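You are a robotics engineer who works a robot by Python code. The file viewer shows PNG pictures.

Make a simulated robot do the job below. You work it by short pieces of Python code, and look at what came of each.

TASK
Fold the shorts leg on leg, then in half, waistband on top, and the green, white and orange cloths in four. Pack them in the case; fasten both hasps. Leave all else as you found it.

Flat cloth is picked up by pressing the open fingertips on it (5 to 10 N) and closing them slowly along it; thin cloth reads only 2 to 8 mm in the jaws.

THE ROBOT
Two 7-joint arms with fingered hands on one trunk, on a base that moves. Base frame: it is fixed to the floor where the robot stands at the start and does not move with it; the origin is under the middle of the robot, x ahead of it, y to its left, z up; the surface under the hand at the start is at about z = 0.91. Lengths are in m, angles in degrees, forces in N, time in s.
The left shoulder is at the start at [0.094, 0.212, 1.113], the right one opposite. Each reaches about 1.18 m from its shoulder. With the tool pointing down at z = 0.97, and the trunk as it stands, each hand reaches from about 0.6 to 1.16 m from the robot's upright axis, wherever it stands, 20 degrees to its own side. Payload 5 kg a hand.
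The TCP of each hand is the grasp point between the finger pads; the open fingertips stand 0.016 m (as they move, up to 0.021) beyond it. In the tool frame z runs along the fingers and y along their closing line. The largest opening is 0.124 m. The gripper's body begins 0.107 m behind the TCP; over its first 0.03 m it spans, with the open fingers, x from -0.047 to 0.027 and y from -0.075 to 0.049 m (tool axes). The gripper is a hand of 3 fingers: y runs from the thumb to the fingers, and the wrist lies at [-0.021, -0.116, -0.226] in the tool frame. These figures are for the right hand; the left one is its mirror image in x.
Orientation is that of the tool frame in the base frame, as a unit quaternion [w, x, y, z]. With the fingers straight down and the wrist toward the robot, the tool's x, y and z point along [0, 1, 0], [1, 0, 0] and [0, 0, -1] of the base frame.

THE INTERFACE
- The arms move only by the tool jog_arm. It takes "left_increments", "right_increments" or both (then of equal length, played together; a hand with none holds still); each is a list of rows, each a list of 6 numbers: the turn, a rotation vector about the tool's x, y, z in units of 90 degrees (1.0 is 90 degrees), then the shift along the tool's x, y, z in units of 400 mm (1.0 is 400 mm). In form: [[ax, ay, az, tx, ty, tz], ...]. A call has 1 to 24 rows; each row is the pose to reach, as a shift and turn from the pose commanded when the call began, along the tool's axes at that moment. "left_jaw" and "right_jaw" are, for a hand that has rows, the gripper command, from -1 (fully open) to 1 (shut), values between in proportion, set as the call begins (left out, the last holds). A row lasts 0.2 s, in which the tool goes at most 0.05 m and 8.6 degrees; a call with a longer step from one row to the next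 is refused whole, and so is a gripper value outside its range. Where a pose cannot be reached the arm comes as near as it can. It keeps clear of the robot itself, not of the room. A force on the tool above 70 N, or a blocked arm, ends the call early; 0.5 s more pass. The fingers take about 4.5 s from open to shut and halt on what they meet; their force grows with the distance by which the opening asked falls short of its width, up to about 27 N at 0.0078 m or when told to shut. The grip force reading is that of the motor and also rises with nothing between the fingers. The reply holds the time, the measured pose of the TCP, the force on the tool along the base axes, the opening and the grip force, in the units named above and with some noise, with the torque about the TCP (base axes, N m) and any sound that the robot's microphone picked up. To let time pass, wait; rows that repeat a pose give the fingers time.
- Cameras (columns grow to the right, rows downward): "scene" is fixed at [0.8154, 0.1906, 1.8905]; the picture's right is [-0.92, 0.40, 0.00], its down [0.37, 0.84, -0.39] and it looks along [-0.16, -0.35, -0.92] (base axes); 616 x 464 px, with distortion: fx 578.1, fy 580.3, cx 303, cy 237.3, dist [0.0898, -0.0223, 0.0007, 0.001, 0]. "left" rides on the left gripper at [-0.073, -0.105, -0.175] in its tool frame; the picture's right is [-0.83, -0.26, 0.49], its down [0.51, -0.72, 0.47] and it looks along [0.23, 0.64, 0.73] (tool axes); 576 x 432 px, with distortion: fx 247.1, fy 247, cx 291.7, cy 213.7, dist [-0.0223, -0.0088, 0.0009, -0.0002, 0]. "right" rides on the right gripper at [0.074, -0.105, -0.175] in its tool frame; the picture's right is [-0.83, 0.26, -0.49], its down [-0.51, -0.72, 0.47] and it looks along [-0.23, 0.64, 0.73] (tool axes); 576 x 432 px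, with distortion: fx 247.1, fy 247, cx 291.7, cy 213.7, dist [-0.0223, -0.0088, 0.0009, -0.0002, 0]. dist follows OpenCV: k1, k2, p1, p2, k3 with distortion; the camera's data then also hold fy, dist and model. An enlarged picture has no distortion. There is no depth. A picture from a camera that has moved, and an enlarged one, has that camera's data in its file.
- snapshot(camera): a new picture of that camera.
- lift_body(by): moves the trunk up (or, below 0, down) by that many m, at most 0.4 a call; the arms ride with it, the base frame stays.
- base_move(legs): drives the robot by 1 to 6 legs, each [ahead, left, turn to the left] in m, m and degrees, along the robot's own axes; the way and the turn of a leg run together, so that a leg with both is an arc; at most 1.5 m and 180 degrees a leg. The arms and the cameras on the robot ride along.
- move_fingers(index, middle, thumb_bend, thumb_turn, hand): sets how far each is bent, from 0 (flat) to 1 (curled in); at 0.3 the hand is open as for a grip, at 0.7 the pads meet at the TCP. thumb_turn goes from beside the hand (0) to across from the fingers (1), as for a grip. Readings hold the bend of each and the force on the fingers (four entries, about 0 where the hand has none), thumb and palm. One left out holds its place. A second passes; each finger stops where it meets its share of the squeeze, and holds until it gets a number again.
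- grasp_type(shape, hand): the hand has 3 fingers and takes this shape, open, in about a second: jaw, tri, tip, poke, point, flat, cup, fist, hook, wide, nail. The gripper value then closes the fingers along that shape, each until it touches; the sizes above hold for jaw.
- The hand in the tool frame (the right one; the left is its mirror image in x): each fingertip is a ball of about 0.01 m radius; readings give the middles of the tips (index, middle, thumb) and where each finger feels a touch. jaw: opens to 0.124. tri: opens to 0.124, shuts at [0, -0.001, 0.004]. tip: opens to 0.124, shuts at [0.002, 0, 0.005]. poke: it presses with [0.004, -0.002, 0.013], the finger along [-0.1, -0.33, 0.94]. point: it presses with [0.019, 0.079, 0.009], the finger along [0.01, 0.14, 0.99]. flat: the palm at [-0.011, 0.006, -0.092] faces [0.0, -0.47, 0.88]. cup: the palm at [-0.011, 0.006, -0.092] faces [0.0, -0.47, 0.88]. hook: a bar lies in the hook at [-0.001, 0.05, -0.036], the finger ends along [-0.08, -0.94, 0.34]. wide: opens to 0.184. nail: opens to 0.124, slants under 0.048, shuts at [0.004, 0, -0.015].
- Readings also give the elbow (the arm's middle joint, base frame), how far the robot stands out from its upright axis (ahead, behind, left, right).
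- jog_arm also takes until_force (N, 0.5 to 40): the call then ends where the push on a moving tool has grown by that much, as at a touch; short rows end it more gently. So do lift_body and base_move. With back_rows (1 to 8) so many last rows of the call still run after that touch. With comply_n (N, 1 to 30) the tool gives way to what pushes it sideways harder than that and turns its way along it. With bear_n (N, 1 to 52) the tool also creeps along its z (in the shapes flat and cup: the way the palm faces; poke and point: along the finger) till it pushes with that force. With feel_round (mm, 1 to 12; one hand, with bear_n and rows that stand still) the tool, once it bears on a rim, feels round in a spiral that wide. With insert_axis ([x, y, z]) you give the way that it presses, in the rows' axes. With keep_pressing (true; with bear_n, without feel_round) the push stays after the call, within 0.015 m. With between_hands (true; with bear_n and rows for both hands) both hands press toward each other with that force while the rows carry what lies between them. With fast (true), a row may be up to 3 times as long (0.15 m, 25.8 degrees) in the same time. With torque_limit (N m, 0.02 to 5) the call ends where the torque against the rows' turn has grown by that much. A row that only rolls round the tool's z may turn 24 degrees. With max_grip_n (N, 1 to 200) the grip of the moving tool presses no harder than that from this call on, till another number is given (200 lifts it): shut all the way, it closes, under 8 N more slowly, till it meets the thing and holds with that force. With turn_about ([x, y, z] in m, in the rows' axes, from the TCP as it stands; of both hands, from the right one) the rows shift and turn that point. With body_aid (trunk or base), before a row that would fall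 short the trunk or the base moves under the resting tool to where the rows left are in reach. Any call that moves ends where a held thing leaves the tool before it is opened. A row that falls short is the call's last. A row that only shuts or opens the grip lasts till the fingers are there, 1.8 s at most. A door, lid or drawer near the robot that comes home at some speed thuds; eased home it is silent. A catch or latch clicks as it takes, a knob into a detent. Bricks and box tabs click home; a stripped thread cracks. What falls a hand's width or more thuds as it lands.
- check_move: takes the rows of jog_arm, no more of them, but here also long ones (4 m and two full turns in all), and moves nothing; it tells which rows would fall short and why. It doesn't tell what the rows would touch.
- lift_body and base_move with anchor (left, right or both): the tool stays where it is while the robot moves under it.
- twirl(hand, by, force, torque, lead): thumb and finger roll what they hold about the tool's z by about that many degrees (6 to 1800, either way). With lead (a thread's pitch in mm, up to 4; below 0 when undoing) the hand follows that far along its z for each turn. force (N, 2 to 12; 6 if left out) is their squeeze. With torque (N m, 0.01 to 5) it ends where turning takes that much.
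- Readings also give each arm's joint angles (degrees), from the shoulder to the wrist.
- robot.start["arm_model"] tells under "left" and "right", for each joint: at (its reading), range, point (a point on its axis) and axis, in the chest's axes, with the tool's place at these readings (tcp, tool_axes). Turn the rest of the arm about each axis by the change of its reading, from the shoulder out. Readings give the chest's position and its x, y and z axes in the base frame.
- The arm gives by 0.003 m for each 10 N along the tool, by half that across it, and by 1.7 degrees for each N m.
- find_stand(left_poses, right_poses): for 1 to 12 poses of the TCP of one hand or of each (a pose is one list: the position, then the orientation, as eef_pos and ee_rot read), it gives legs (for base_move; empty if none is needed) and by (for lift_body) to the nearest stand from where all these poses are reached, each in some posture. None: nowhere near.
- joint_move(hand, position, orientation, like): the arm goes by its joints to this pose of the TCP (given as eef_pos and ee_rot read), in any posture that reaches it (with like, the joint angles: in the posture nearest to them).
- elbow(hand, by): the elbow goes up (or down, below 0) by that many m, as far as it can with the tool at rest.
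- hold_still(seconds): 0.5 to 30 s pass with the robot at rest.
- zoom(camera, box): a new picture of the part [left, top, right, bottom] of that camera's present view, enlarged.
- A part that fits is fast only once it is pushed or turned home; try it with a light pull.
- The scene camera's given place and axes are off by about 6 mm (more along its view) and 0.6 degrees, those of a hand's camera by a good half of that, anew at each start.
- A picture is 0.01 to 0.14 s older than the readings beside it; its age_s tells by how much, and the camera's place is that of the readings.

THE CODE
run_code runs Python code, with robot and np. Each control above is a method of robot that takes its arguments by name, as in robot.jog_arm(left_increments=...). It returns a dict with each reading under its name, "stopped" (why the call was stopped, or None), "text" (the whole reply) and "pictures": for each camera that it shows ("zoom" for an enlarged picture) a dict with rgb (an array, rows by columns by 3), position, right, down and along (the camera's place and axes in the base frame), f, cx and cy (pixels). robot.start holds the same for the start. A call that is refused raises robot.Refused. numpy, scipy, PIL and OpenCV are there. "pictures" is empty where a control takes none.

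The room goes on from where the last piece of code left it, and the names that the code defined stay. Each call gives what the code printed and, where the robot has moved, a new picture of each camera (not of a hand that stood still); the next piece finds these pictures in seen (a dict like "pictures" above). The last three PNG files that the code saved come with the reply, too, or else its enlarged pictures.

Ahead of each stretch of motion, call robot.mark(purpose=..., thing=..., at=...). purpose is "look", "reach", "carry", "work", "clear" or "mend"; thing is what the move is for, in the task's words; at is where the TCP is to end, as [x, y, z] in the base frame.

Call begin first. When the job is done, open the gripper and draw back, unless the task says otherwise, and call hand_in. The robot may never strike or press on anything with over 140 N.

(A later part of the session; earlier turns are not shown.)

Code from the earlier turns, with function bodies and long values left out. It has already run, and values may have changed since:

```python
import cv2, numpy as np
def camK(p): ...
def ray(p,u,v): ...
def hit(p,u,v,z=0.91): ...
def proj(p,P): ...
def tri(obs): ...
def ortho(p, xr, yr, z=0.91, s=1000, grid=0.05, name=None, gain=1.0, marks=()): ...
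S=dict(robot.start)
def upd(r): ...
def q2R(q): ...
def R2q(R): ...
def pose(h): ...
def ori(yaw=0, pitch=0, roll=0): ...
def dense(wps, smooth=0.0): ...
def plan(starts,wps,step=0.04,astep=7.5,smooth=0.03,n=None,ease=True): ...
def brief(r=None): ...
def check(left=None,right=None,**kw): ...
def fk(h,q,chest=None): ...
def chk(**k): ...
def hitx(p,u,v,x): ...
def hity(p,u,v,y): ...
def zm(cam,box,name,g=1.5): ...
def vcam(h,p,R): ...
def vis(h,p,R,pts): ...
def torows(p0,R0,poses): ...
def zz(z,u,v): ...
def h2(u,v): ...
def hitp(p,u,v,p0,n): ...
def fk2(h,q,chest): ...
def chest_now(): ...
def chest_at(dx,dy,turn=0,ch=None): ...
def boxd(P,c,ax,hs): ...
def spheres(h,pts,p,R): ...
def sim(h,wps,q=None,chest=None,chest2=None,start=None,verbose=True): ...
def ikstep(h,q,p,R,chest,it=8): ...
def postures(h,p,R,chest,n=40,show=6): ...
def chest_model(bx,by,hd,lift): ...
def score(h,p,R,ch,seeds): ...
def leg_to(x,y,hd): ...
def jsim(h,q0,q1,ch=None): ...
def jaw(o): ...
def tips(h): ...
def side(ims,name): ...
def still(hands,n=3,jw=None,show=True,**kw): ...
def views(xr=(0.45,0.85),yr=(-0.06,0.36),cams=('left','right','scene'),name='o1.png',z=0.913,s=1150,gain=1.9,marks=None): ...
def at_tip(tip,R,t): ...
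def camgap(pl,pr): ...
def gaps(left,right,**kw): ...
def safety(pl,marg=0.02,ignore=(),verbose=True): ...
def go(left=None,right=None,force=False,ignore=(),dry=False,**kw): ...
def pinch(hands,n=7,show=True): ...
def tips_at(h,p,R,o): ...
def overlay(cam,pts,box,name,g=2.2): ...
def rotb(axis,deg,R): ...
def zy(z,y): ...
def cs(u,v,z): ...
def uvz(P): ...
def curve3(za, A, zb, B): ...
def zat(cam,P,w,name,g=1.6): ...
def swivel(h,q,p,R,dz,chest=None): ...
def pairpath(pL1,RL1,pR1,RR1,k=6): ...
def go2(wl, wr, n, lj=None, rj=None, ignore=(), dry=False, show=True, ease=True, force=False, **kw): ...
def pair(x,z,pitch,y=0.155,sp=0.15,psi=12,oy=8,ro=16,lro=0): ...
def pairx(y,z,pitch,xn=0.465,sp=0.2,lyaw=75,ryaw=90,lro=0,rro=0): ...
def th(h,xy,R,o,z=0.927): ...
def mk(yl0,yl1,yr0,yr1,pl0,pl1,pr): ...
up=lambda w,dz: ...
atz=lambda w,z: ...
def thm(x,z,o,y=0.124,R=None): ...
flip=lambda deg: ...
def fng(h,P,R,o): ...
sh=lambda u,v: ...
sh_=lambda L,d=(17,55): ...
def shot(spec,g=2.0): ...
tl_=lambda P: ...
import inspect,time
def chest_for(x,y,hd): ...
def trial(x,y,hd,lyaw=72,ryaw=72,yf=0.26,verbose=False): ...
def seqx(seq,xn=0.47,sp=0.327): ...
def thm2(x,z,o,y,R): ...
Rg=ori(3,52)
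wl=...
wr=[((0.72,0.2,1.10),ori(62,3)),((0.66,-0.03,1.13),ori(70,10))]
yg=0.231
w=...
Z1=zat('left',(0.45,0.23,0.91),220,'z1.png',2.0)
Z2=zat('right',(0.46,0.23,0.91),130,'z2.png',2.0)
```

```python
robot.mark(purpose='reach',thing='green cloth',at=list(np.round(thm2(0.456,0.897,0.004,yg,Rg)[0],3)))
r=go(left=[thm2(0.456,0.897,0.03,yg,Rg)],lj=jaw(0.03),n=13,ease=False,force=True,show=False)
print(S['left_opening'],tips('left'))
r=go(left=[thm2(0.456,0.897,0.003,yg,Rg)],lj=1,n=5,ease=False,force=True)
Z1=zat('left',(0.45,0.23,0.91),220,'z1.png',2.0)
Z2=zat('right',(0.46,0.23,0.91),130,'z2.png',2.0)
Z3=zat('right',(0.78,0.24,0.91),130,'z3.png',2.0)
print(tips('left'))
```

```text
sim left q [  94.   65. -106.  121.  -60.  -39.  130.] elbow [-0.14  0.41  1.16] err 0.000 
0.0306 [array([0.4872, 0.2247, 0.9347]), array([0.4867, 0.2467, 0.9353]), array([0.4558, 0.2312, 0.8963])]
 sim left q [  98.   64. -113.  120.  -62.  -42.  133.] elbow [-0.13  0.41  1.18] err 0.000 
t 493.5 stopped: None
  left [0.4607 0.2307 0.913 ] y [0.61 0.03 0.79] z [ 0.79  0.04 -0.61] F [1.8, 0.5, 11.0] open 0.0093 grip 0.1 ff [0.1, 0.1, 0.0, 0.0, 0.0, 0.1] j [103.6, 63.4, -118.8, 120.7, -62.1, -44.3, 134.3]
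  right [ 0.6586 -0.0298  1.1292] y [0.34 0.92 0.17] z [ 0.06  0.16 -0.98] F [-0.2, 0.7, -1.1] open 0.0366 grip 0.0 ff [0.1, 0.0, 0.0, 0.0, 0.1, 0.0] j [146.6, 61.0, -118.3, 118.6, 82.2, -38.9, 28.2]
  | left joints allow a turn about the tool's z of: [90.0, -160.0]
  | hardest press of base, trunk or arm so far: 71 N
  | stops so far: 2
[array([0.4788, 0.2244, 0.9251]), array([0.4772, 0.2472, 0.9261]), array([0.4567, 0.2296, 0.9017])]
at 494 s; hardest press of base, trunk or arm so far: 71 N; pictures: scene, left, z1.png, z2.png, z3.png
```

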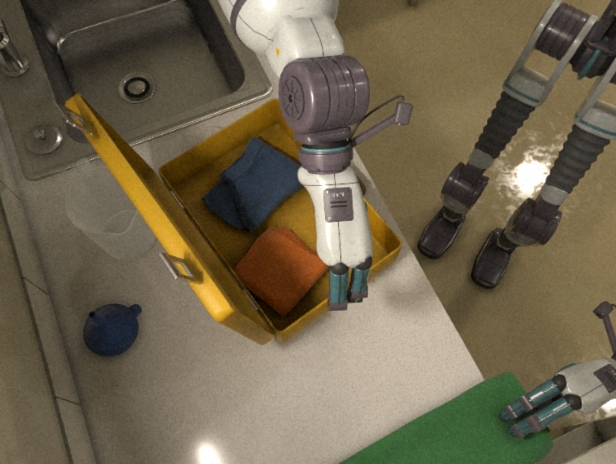

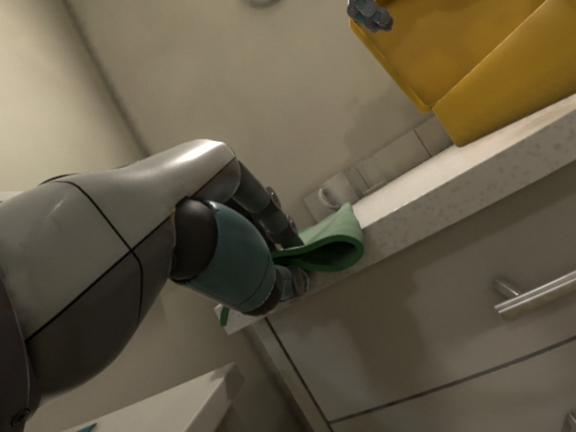

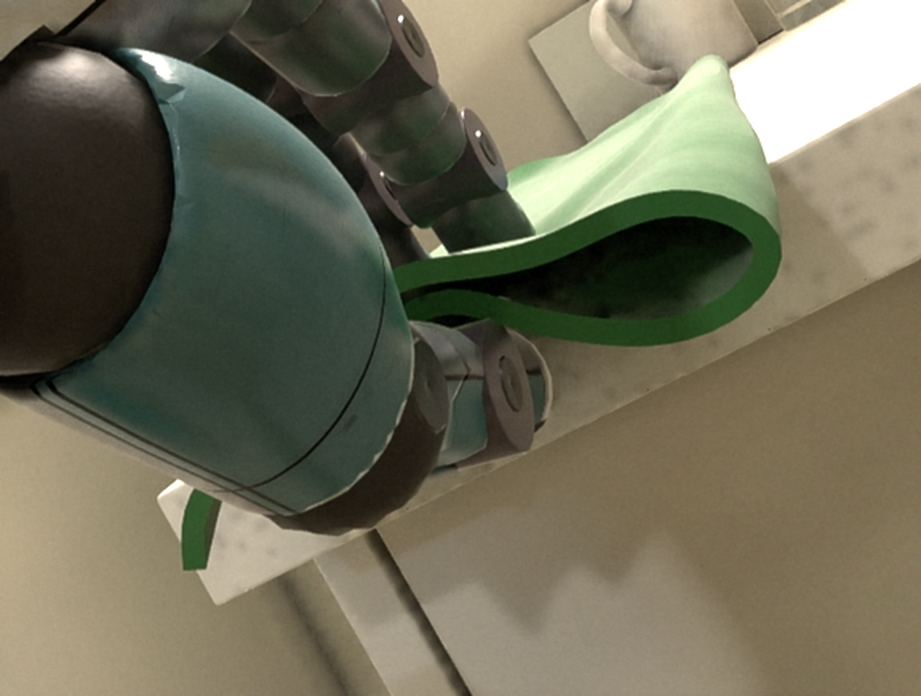

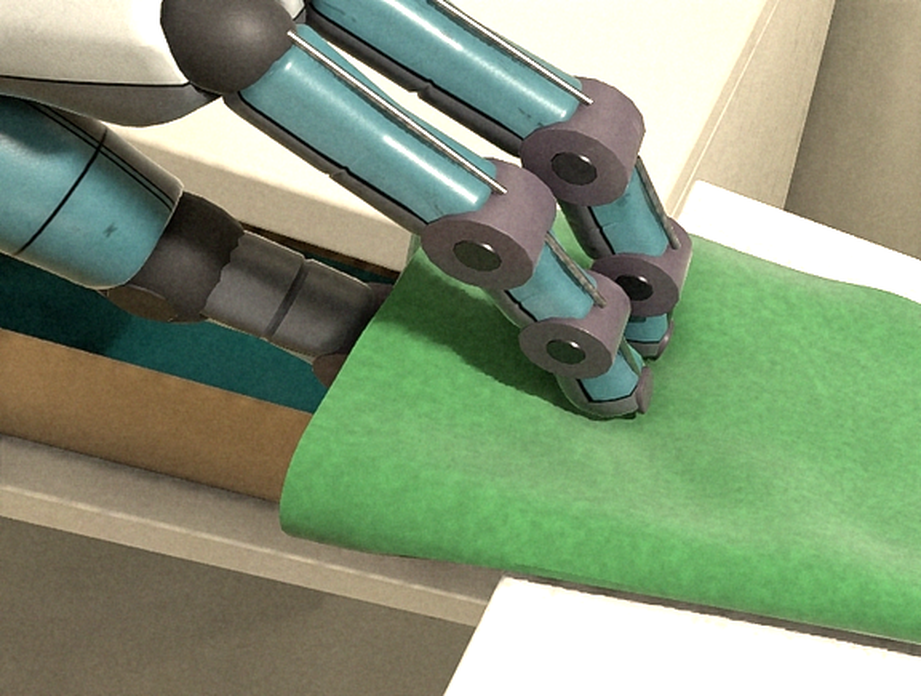

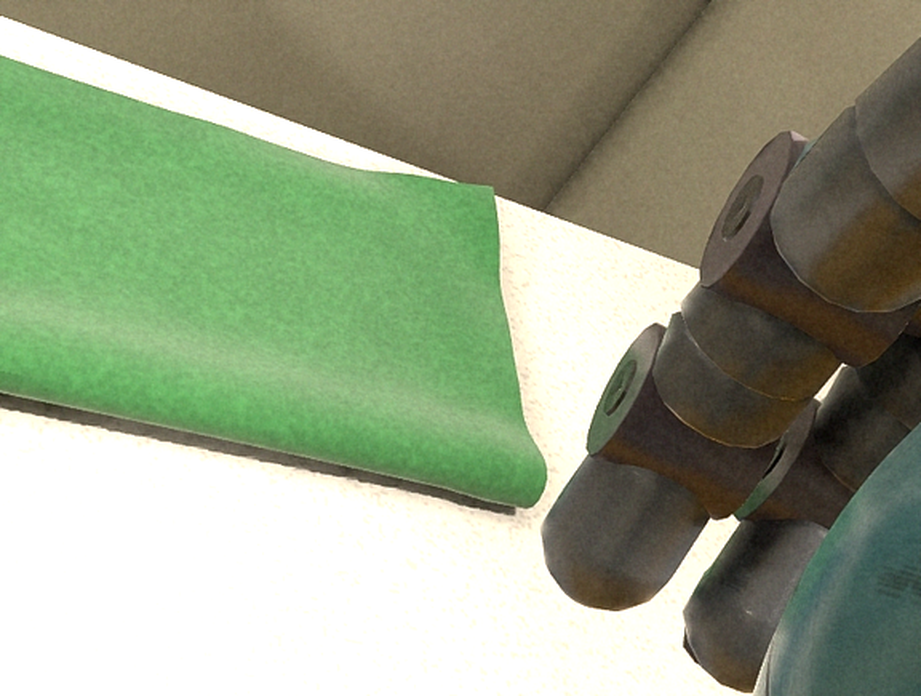

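```python
p,R=pose('left')
robot.mark(purpose='reach',thing='green cloth',at=[0.461,0.231,0.928])
r=go(left=[((0.461,0.231,0.919),Rg),((0.461,0.231,0.928),Rg)],lj=1,n=6,ease=False,force=True)
Z1=zat('left',(0.45,0.23,0.92),220,'z1.png',2.0)
Z2=zat('right',(0.46,0.23,0.92),130,'z2.png',2.0)
print(tips('left'))
```

```text
sim left q [ 100.   65. -112.  122.  -60.  -41.  131.] elbow [-0.14  0.41  1.18] err 0.000 
t 495.1 stopped: None
  left [0.4611 0.2311 0.9233] y [0.62 0.04 0.78] z [ 0.78  0.04 -0.62] F [0.1, 0.1, 0.6] open 0.0024 grip 27.4 ff [0.0, 0.1, 0.0, 0.0, 0.0, 0.1] j [104.5, 64.2, -118.2, 121.8, -60.0, -42.8, 133.1]
  right [ 0.659  -0.0294  1.1294] y [0.34 0.92 0.17] z [ 0.06  0.16 -0.98] F [-0.4, 0.5, -1.1] open 0.0366 grip 0.0 ff [0.0, 0.1, 0.0, 0.1, 0.1, 0.0] j [146.6, 61.0, -118.3, 118.6, 82.2, -38.9, 28.2]
  | left joints allow a turn about the tool's z of: [90.0, -160.0]
  | hardest press of base, trunk or arm so far: 71 N
  | stops so far: 2
[array([0.476 , 0.2241, 0.9334]), array([0.4738, 0.2459, 0.9333]), array([0.4616, 0.2314, 0.9184])]
at 495 s; hardest press of base, trunk or arm so far: 71 N; pictures: scene, left, z1.png, z2.png
```

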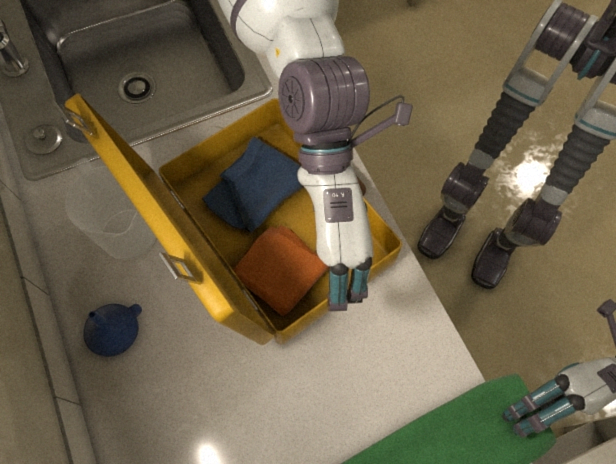

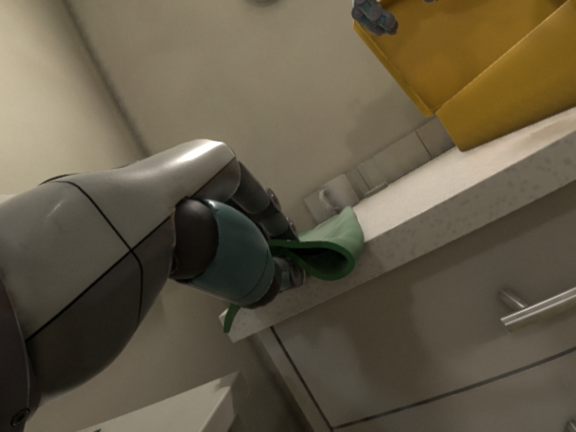

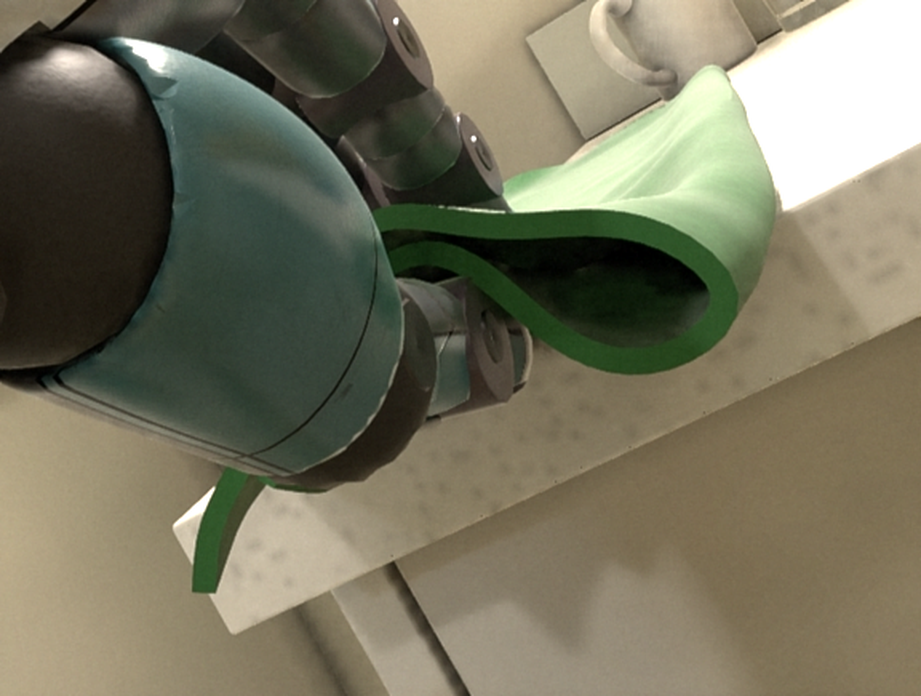

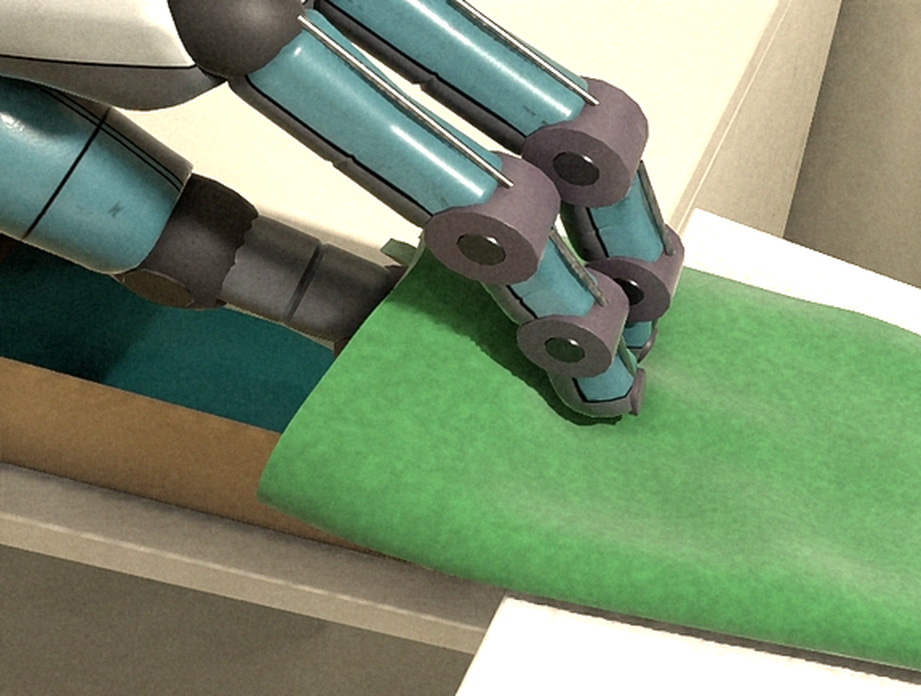

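```python
w=[((0.475,0.2315,0.97),ori(3,45)),((0.52,0.233,1.02),ori(3,32)),((0.60,0.236,1.05),ori(3,10)),((0.69,0.24,1.025),ori(3,-13)),((0.755,0.243,0.972),ori(3,-27))]
robot.mark(purpose='work',thing='green cloth',at=[0.765,0.243,0.957])
r=go(left=w,step=0.03,force=True)
Pn=views((0.5,0.9),(0.08,0.38))
Z1=zat('left',(0.75,0.23,0.92),300,'z1.png',2.0)
Z2=zat('right',(0.72,0.23,0.93),180,'z2.png',2.0)
```

```text
sim left q [ 122.    1. -121.   34.  120.  -69.   -3.] elbow [0.32 0.19 1.29] err 0.000 {('shelf', 'elbow'): 0.028}
t 499.3 stopped: None
  left [0.7552 0.2447 0.9712] y [ 0.89  0.05 -0.45] z [-0.45 -0.02 -0.89] F [-0.3, 0.3, 0.1] open 0.0018 grip 27.1 ff [0.0, 0.0, 0.0, 0.1, 0.0, 0.0] j [120.8, 1.9, -117.3, 34.4, 115.8, -69.6, -1.9]
  right [ 0.6591 -0.0294  1.1294] y [0.34 0.92 0.17] z [ 0.06  0.16 -0.98] F [-0.5, 0.5, -0.6] open 0.0363 grip 0.0 ff [0.1, 0.0, 0.0, 0.1, 0.1, 0.0] j [147.0, 60.9, -118.9, 118.6, 82.3, -38.6, 28.2]
  | left joints allow a turn about the tool's z of: [10.0, -70.0]
  | hardest press of base, trunk or arm so far: 71 N
  | stops so far: 2
at 499 s; hardest press of base, trunk or arm so far: 71 N; pictures: scene, left, o1.png, z1.png, z2.png
```

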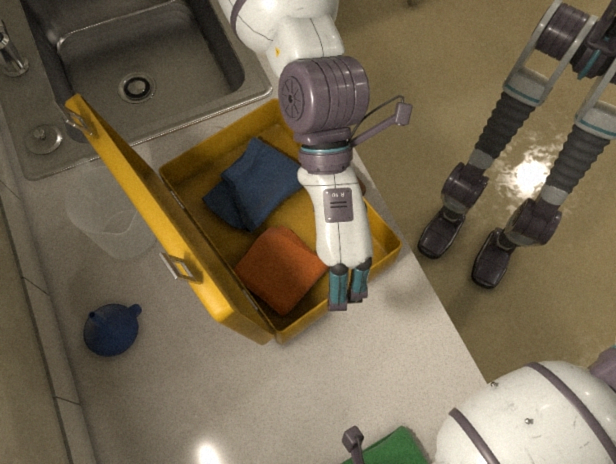

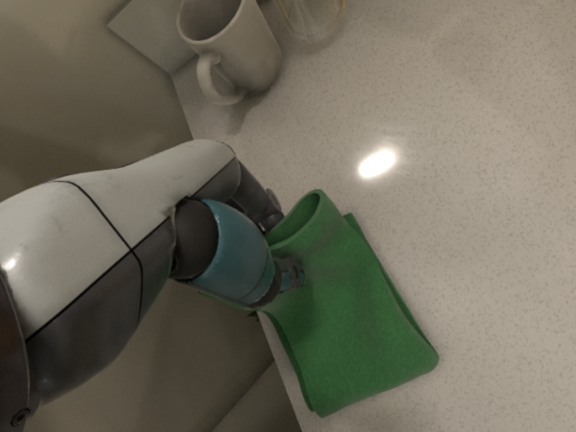

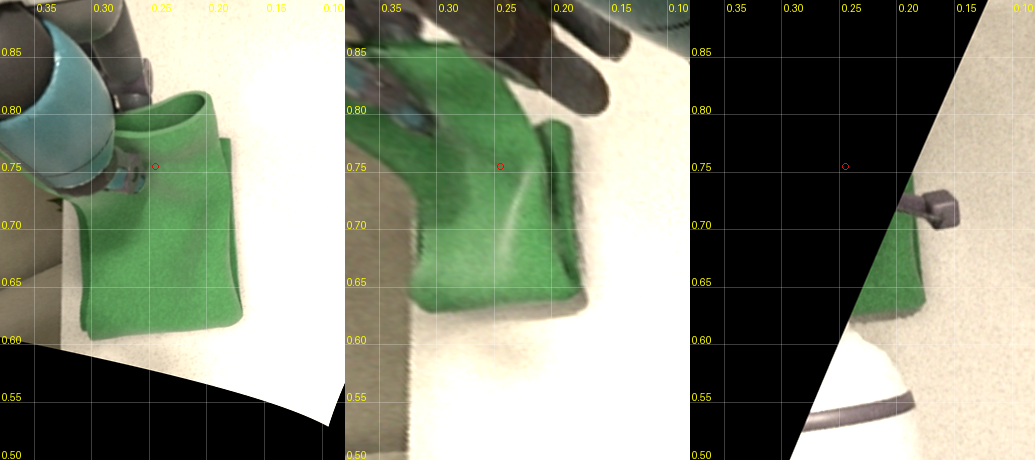

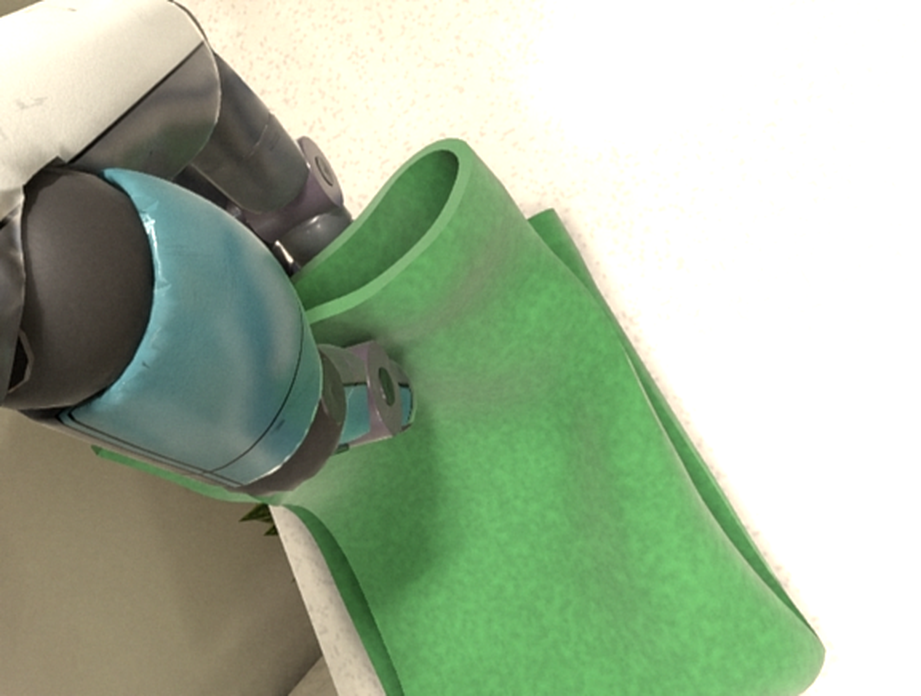

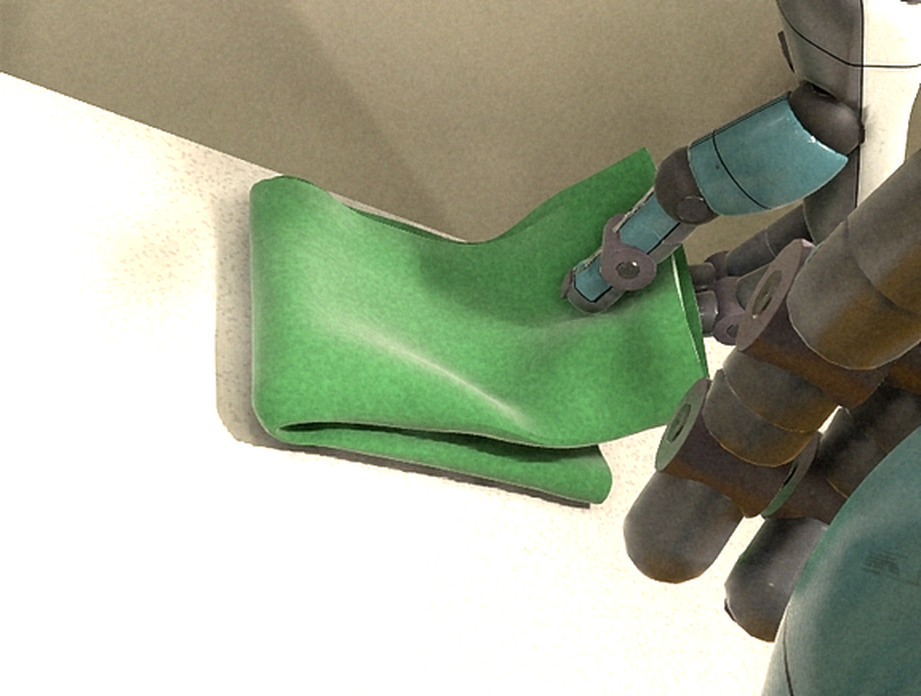

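```python
robot.mark(purpose='work',thing='green cloth',at=[0.743,0.234,0.953])
r=go(left=[((0.743,0.234,0.953),ori(3,-30))],n=4,force=True)
Pn=views((0.5,0.9),(0.08,0.38),z=0.92)
Z1=zat('left',(0.75,0.23,0.92),300,'z1.png',2.0)
Z2=zat('right',(0.72,0.23,0.93),180,'z2.png',2.0)
```

```text
sim left q [ 119.    2. -114.   35.  111.  -73.   -1.] elbow [0.32 0.19 1.27] err 0.000 
t 501.3 stopped: None
  left [0.7422 0.2347 0.9531] y [ 0.86  0.04 -0.51] z [-0.5  -0.03 -0.86] F [0.1, 0.7, 0.3] open 0.0018 grip 27.0 ff [0.1, 0.0, 0.0, 0.0, 0.0, 0.1] j [119.6, 1.3, -117.1, 34.2, 115.4, -72.1, -1.8]
  right [ 0.6591 -0.0293  1.1293] y [0.34 0.92 0.17] z [ 0.06  0.16 -0.98] F [-0.3, 0.3, -0.5] open 0.0363 grip 0.0 ff [0.0, 0.0, 0.0, 0.0, 0.1, 0.0] j [147.0, 60.9, -118.9, 118.6, 82.3, -38.6, 28.2]
  | left joints allow a turn about the tool's z of: [10.0, -70.0]
  | hardest press of base, trunk or arm so far: 71 N
  | stops so far: 2
at 501 s; hardest press of base, trunk or arm so far: 71 N; pictures: scene, left, o1.png, z1.png, z2.png
```

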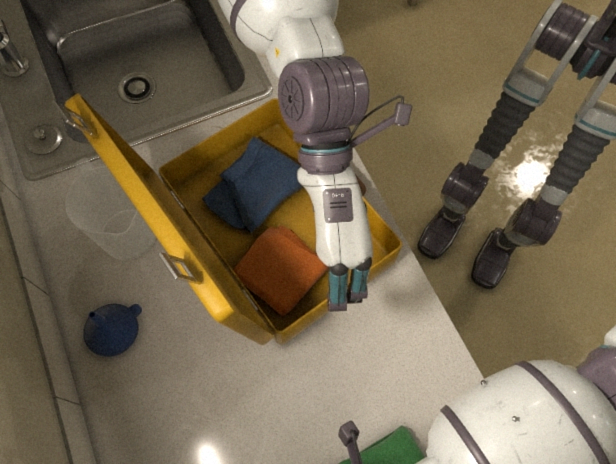

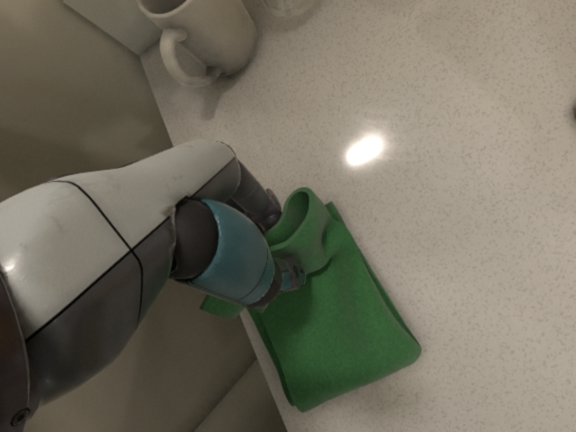

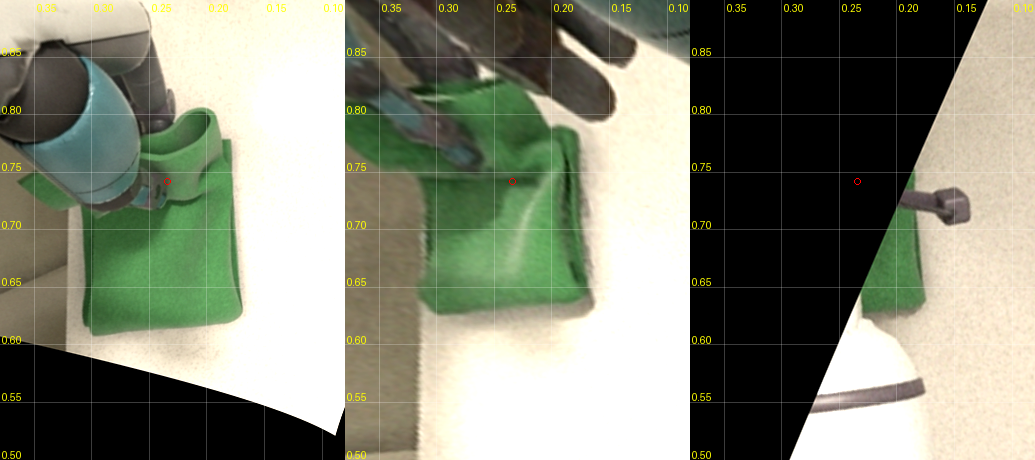

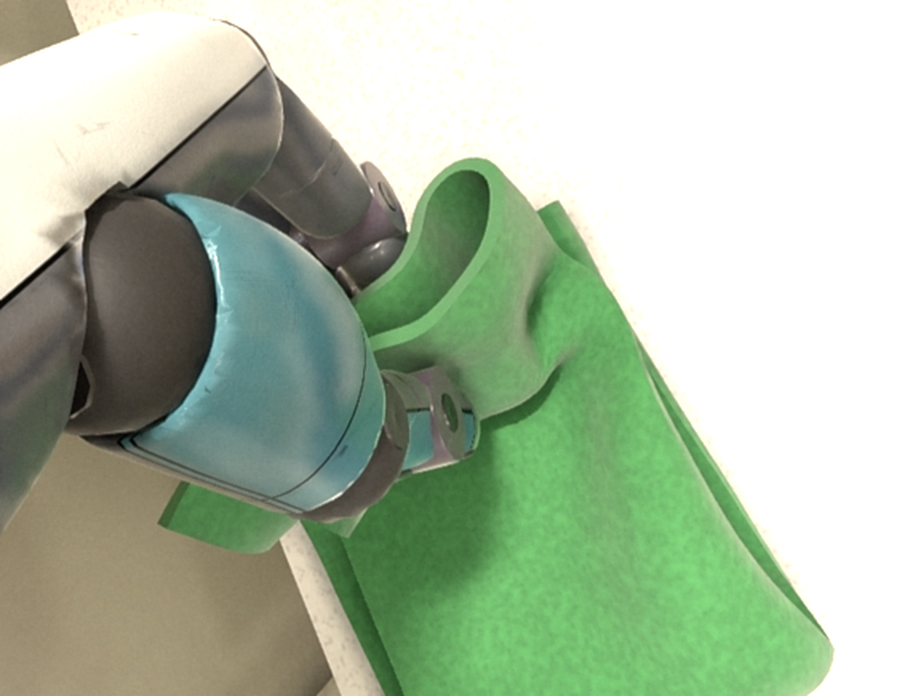

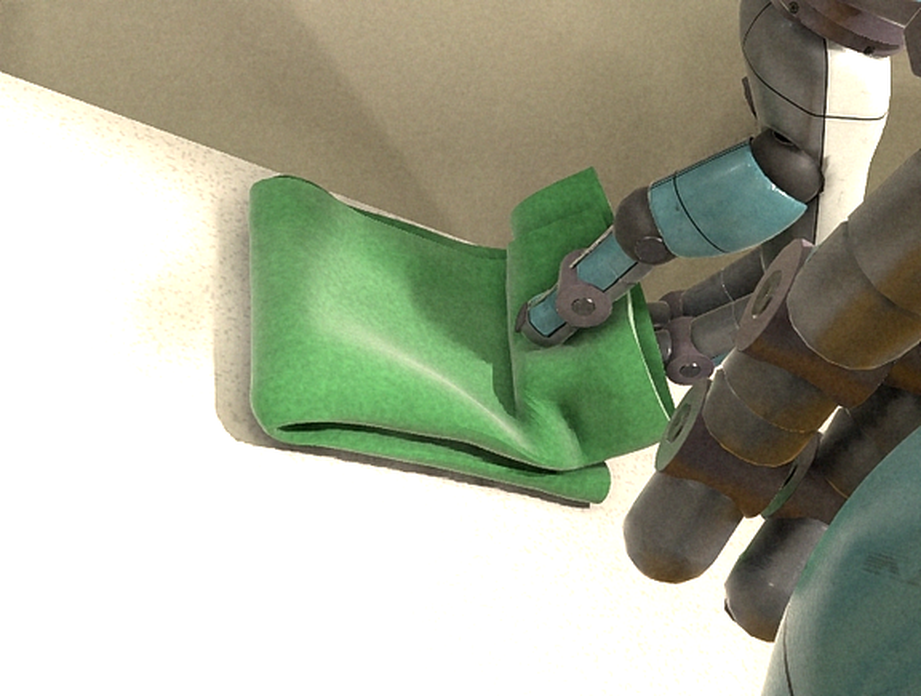

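```python
P=[tri([zz(Z1,*a),zz(Z2,*b)]) for a,b in [((478,160),(668,437)),((588,272),(565,470)),((830,655),(262,420)),((556,203),(603,497))]]
for p in P:print(np.round(p[0],3),np.round(p[1],4))
P=[p[0] for p in P]
print('upper',np.linalg.norm(P[0]-P[1])+np.linalg.norm(P[1]-P[2]),'lower',np.linalg.norm(P[3]-P[2]))
```

```text
[0.795 0.19  0.958] [0.0021 0.0021]
[0.756 0.178 0.936] [0.0039 0.0039]
[0.636 0.168 0.933] [0.0035 0.0035]
[0.78  0.178 0.925] [0.0037 0.0037]
upper 0.16680725818427203 lower 0.14467031261049723
at 501 s; hardest press of base, trunk or arm so far: 71 N; pictures: none, as the robot has not moved
```

```python
robot.mark(purpose='work',thing='green cloth',at=[0.764,0.238,0.955])
r=go(left=[((0.756,0.236,0.96),ori(3,-29)),((0.765,0.238,0.955),ori(3,-28))],n=4,force=True,show=False)
robot.mark(purpose='clear',thing='green cloth',at=[0.775,0.238,1.02])
r=still(['left'],n=1,jw=jaw(0.036),show=False)
r=go(left=[((0.785,0.239,0.975),ori(3,-22)),((0.785,0.238,1.025),ori(3,-10))],n=6,force=True)
Pn=views((0.5,0.9),(0.08,0.38),z=0.925)
Z1=zat('left',(0.72,0.23,0.92),300,'z1.png',2.0)
Z2=zat('right',(0.72,0.23,0.93),180,'z2.png',2.0)
```

```text
sim left q [ 117.   -2. -112.   26.  111.  -73.   -5.] elbow [0.34 0.17 1.26] err 0.000 
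 sim left q [ 125.   12. -110.   53.  104.  -55.    9.] elbow [0.27 0.26 1.32] err 0.000 
t 505.2 stopped: None
  left [0.7847 0.2375 1.0247] y [ 0.98  0.05 -0.17] z [-0.17 -0.02 -0.99] F [0.0, 0.3, -0.2] open 0.0369 grip 0.2 ff [0.0, 0.0, 0.0, 0.0, 0.0, 0.0] j [127.2, 10.8, -116.0, 53.2, 110.8, -51.6, 7.5]
  right [ 0.6592 -0.0293  1.1291] y [0.34 0.92 0.17] z [ 0.06  0.16 -0.98] F [-0.5, 0.5, -0.5] open 0.0363 grip 0.1 ff [0.1, 0.0, 0.0, 0.1, 0.1, 0.1] j [147.1, 61.0, -118.8, 118.6, 82.4, -38.7, 28.1]
  | left joints allow a turn about the tool's z of: [40.0, -90.0]
  | hardest press of base, trunk or arm so far: 71 N
  | stops so far: 2
at 505 s; hardest press of base, trunk or arm so far: 71 N; pictures: scene, left, o1.png, z1.png, z2.png
```

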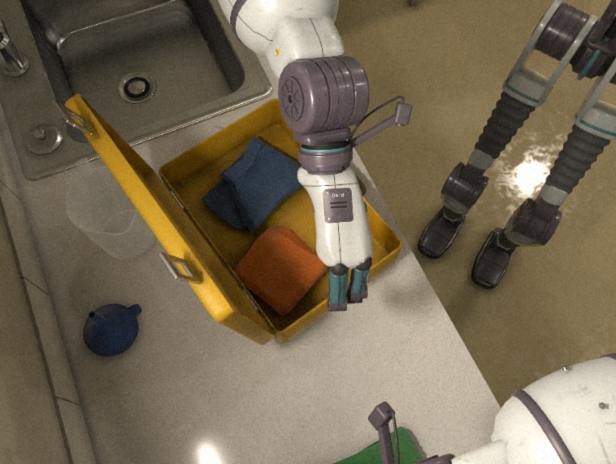

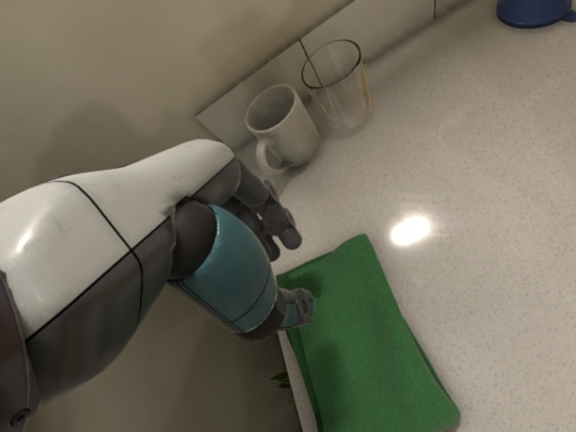

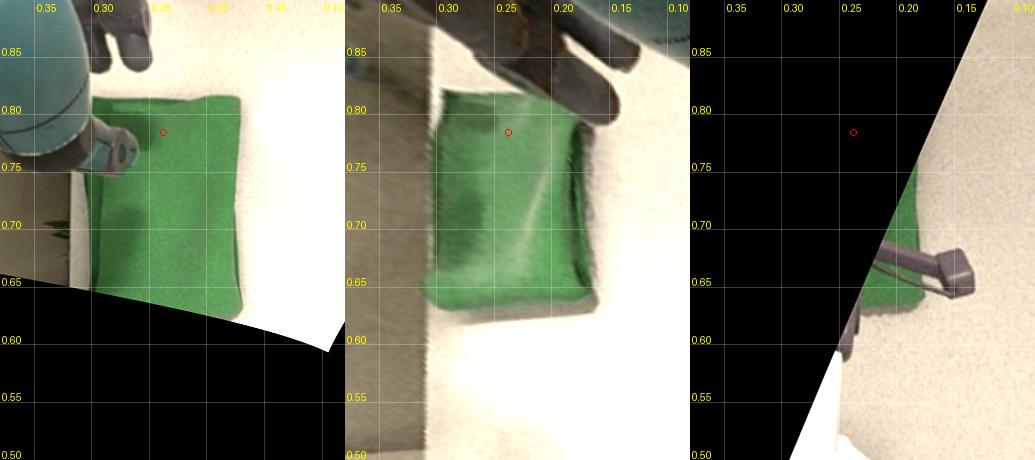

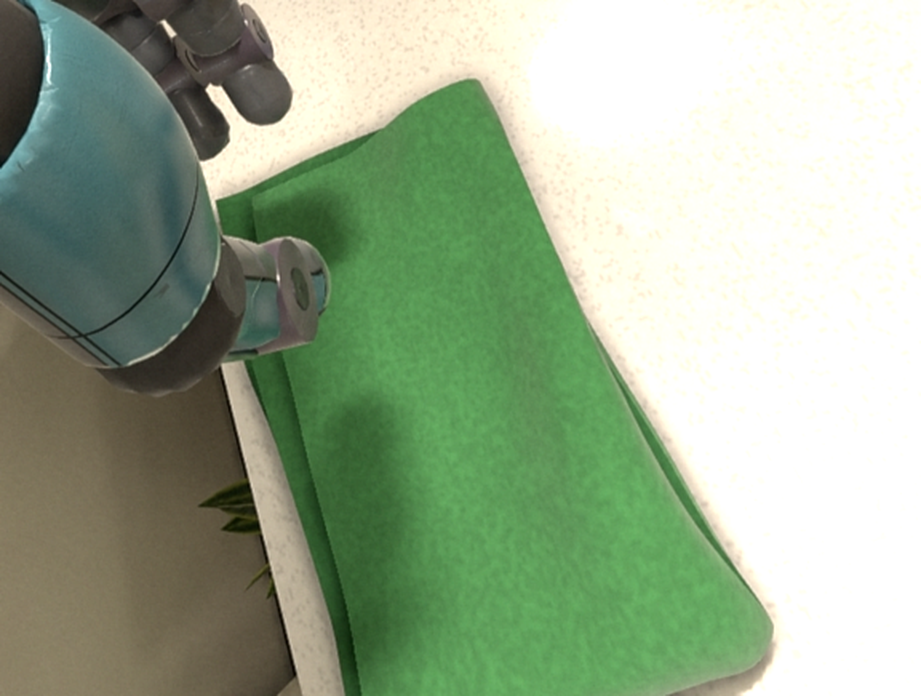

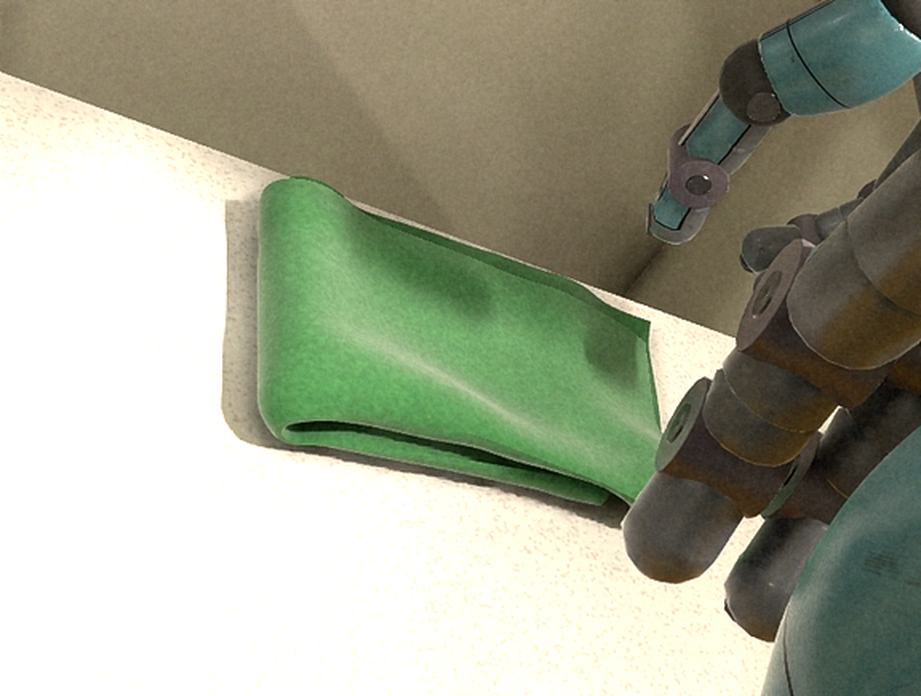

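```python
R0=ori(4,0);yg=0.232
w=[fng('left',(0.72,yg,1.0),R0,0.124),fng('left',(0.655,yg,0.975),R0,0.124),fng('left',(0.653,yg,0.944),R0,0.124)]
robot.mark(purpose='reach',thing='green cloth',at=list(np.round(w[-1][0],3)))
r=go(left=w[:2],lj=-1,n=16,force=True,show=False)
print(S['left_opening'])
r=go(left=w[2:],n=5,force=True);print(tips('left'))
Z1=zat('left',(0.66,0.23,0.92),260,'z1.png',2.0)
Z2=zat('right',(0.70,0.23,0.93),180,'z2.png',2.0)
```

```text
sim left q [ 128.   40. -114.  103.   70.  -43.   44.] elbow [0.07 0.39 1.33] err 0.000 
0.1218
 sim left q [ 129.   39. -118.  103.   68.  -39.   47.] elbow [0.08 0.38 1.33] err 0.000 
t 510.3 stopped: None
  left [0.5811 0.2235 0.9489] y [1.   0.07 0.  ] z [-0.  0. -1.] F [0.1, 0.0, 0.3] open 0.1218 grip 0.1 ff [0.0, 0.1, 0.0, 0.0, 0.1, 0.0] j [132.6, 37.2, -124.2, 102.8, 68.3, -35.3, 50.1]
  right [ 0.6592 -0.0293  1.1292] y [0.34 0.92 0.17] z [ 0.06  0.16 -0.98] F [-0.5, 0.6, -1.1] open 0.0363 grip 0.0 ff [0.0, 0.0, 0.0, 0.0, 0.1, 0.0] j [146.5, 61.1, -118.3, 118.6, 82.2, -38.8, 28.2]
  | left joints allow a turn about the tool's z of: [10.0, -150.0]
  | hardest press of base, trunk or arm so far: 71 N
  | stops so far: 2
[array([0.6522, 0.2202, 0.9448]), array([0.6513, 0.244 , 0.9435]), array([0.5081, 0.2182, 0.9465])]
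at 510 s; hardest press of base, trunk or arm so far: 71 N; pictures: scene, left, z1.png, z2.png
```

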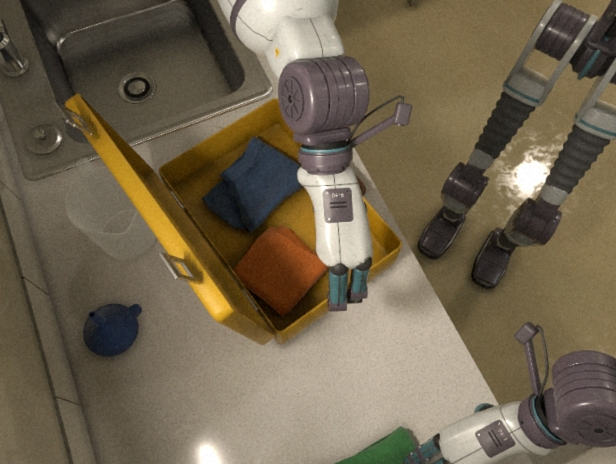

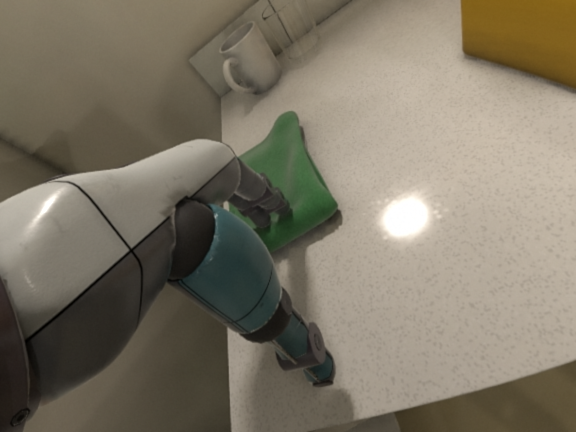

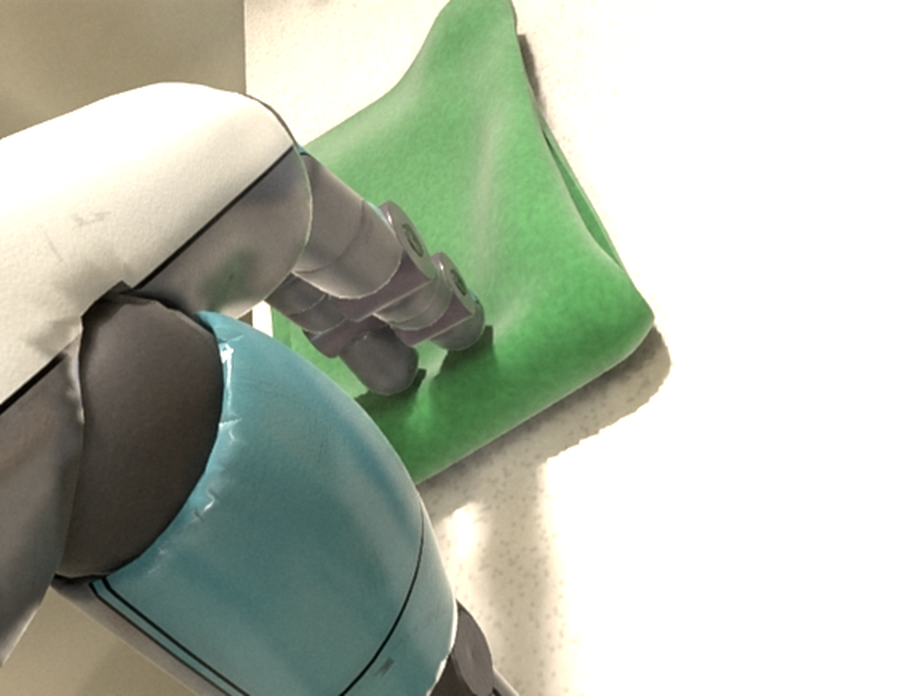

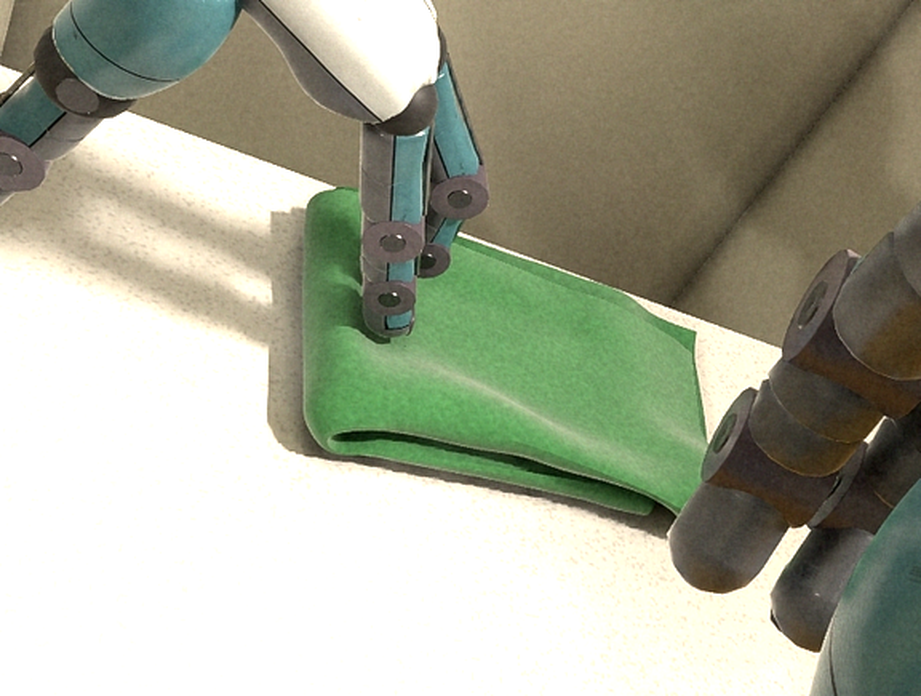

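```python
robot.mark(purpose='work',thing='green cloth',at=list(np.round(fng('left',(0.628,yg-0.002,0.9425),R0,0.124)[0],3)))
r=go(left=[fng('left',(0.628,yg-0.002,0.9425),R0,0.124)],n=6,force=True);print(tips('left'))
Z1=zat('left',(0.66,0.23,0.92),260,'z1.png',2.0)
Z2=zat('right',(0.70,0.23,0.93),180,'z2.png',2.0)
```

```text
sim left q [ 128.   42. -118.  106.   65.  -40.   49.] elbow [0.06 0.39 1.33] err 0.000 
t 511.8 stopped: None
  left [0.5571 0.2217 0.9482] y [1.   0.07 0.  ] z [ 0.    0.01 -1.  ] F [0.1, 0.1, 0.2] open 0.1218 grip 0.1 ff [0.0, 0.0, 0.0, 0.0, 0.0, 0.0] j [132.9, 39.9, -124.1, 106.5, 65.4, -36.4, 52.0]
  right [ 0.659  -0.0294  1.1293] y [0.34 0.92 0.17] z [ 0.06  0.16 -0.98] F [-0.7, 0.6, -0.8] open 0.0363 grip 0.2 ff [0.0, 0.0, 0.0, 0.1, 0.0, 0.0] j [146.5, 61.1, -118.3, 118.5, 82.2, -38.8, 28.1]
  | left joints allow a turn about the tool's z of: [10.0, -140.0]
  | hardest press of base, trunk or arm so far: 71 N
  | stops so far: 2
[array([0.6282, 0.2184, 0.9443]), array([0.6274, 0.2422, 0.943 ]), array([0.4841, 0.2164, 0.9456])]
at 512 s; hardest press of base, trunk or arm so far: 71 N; pictures: scene, left, z1.png, z2.png
```

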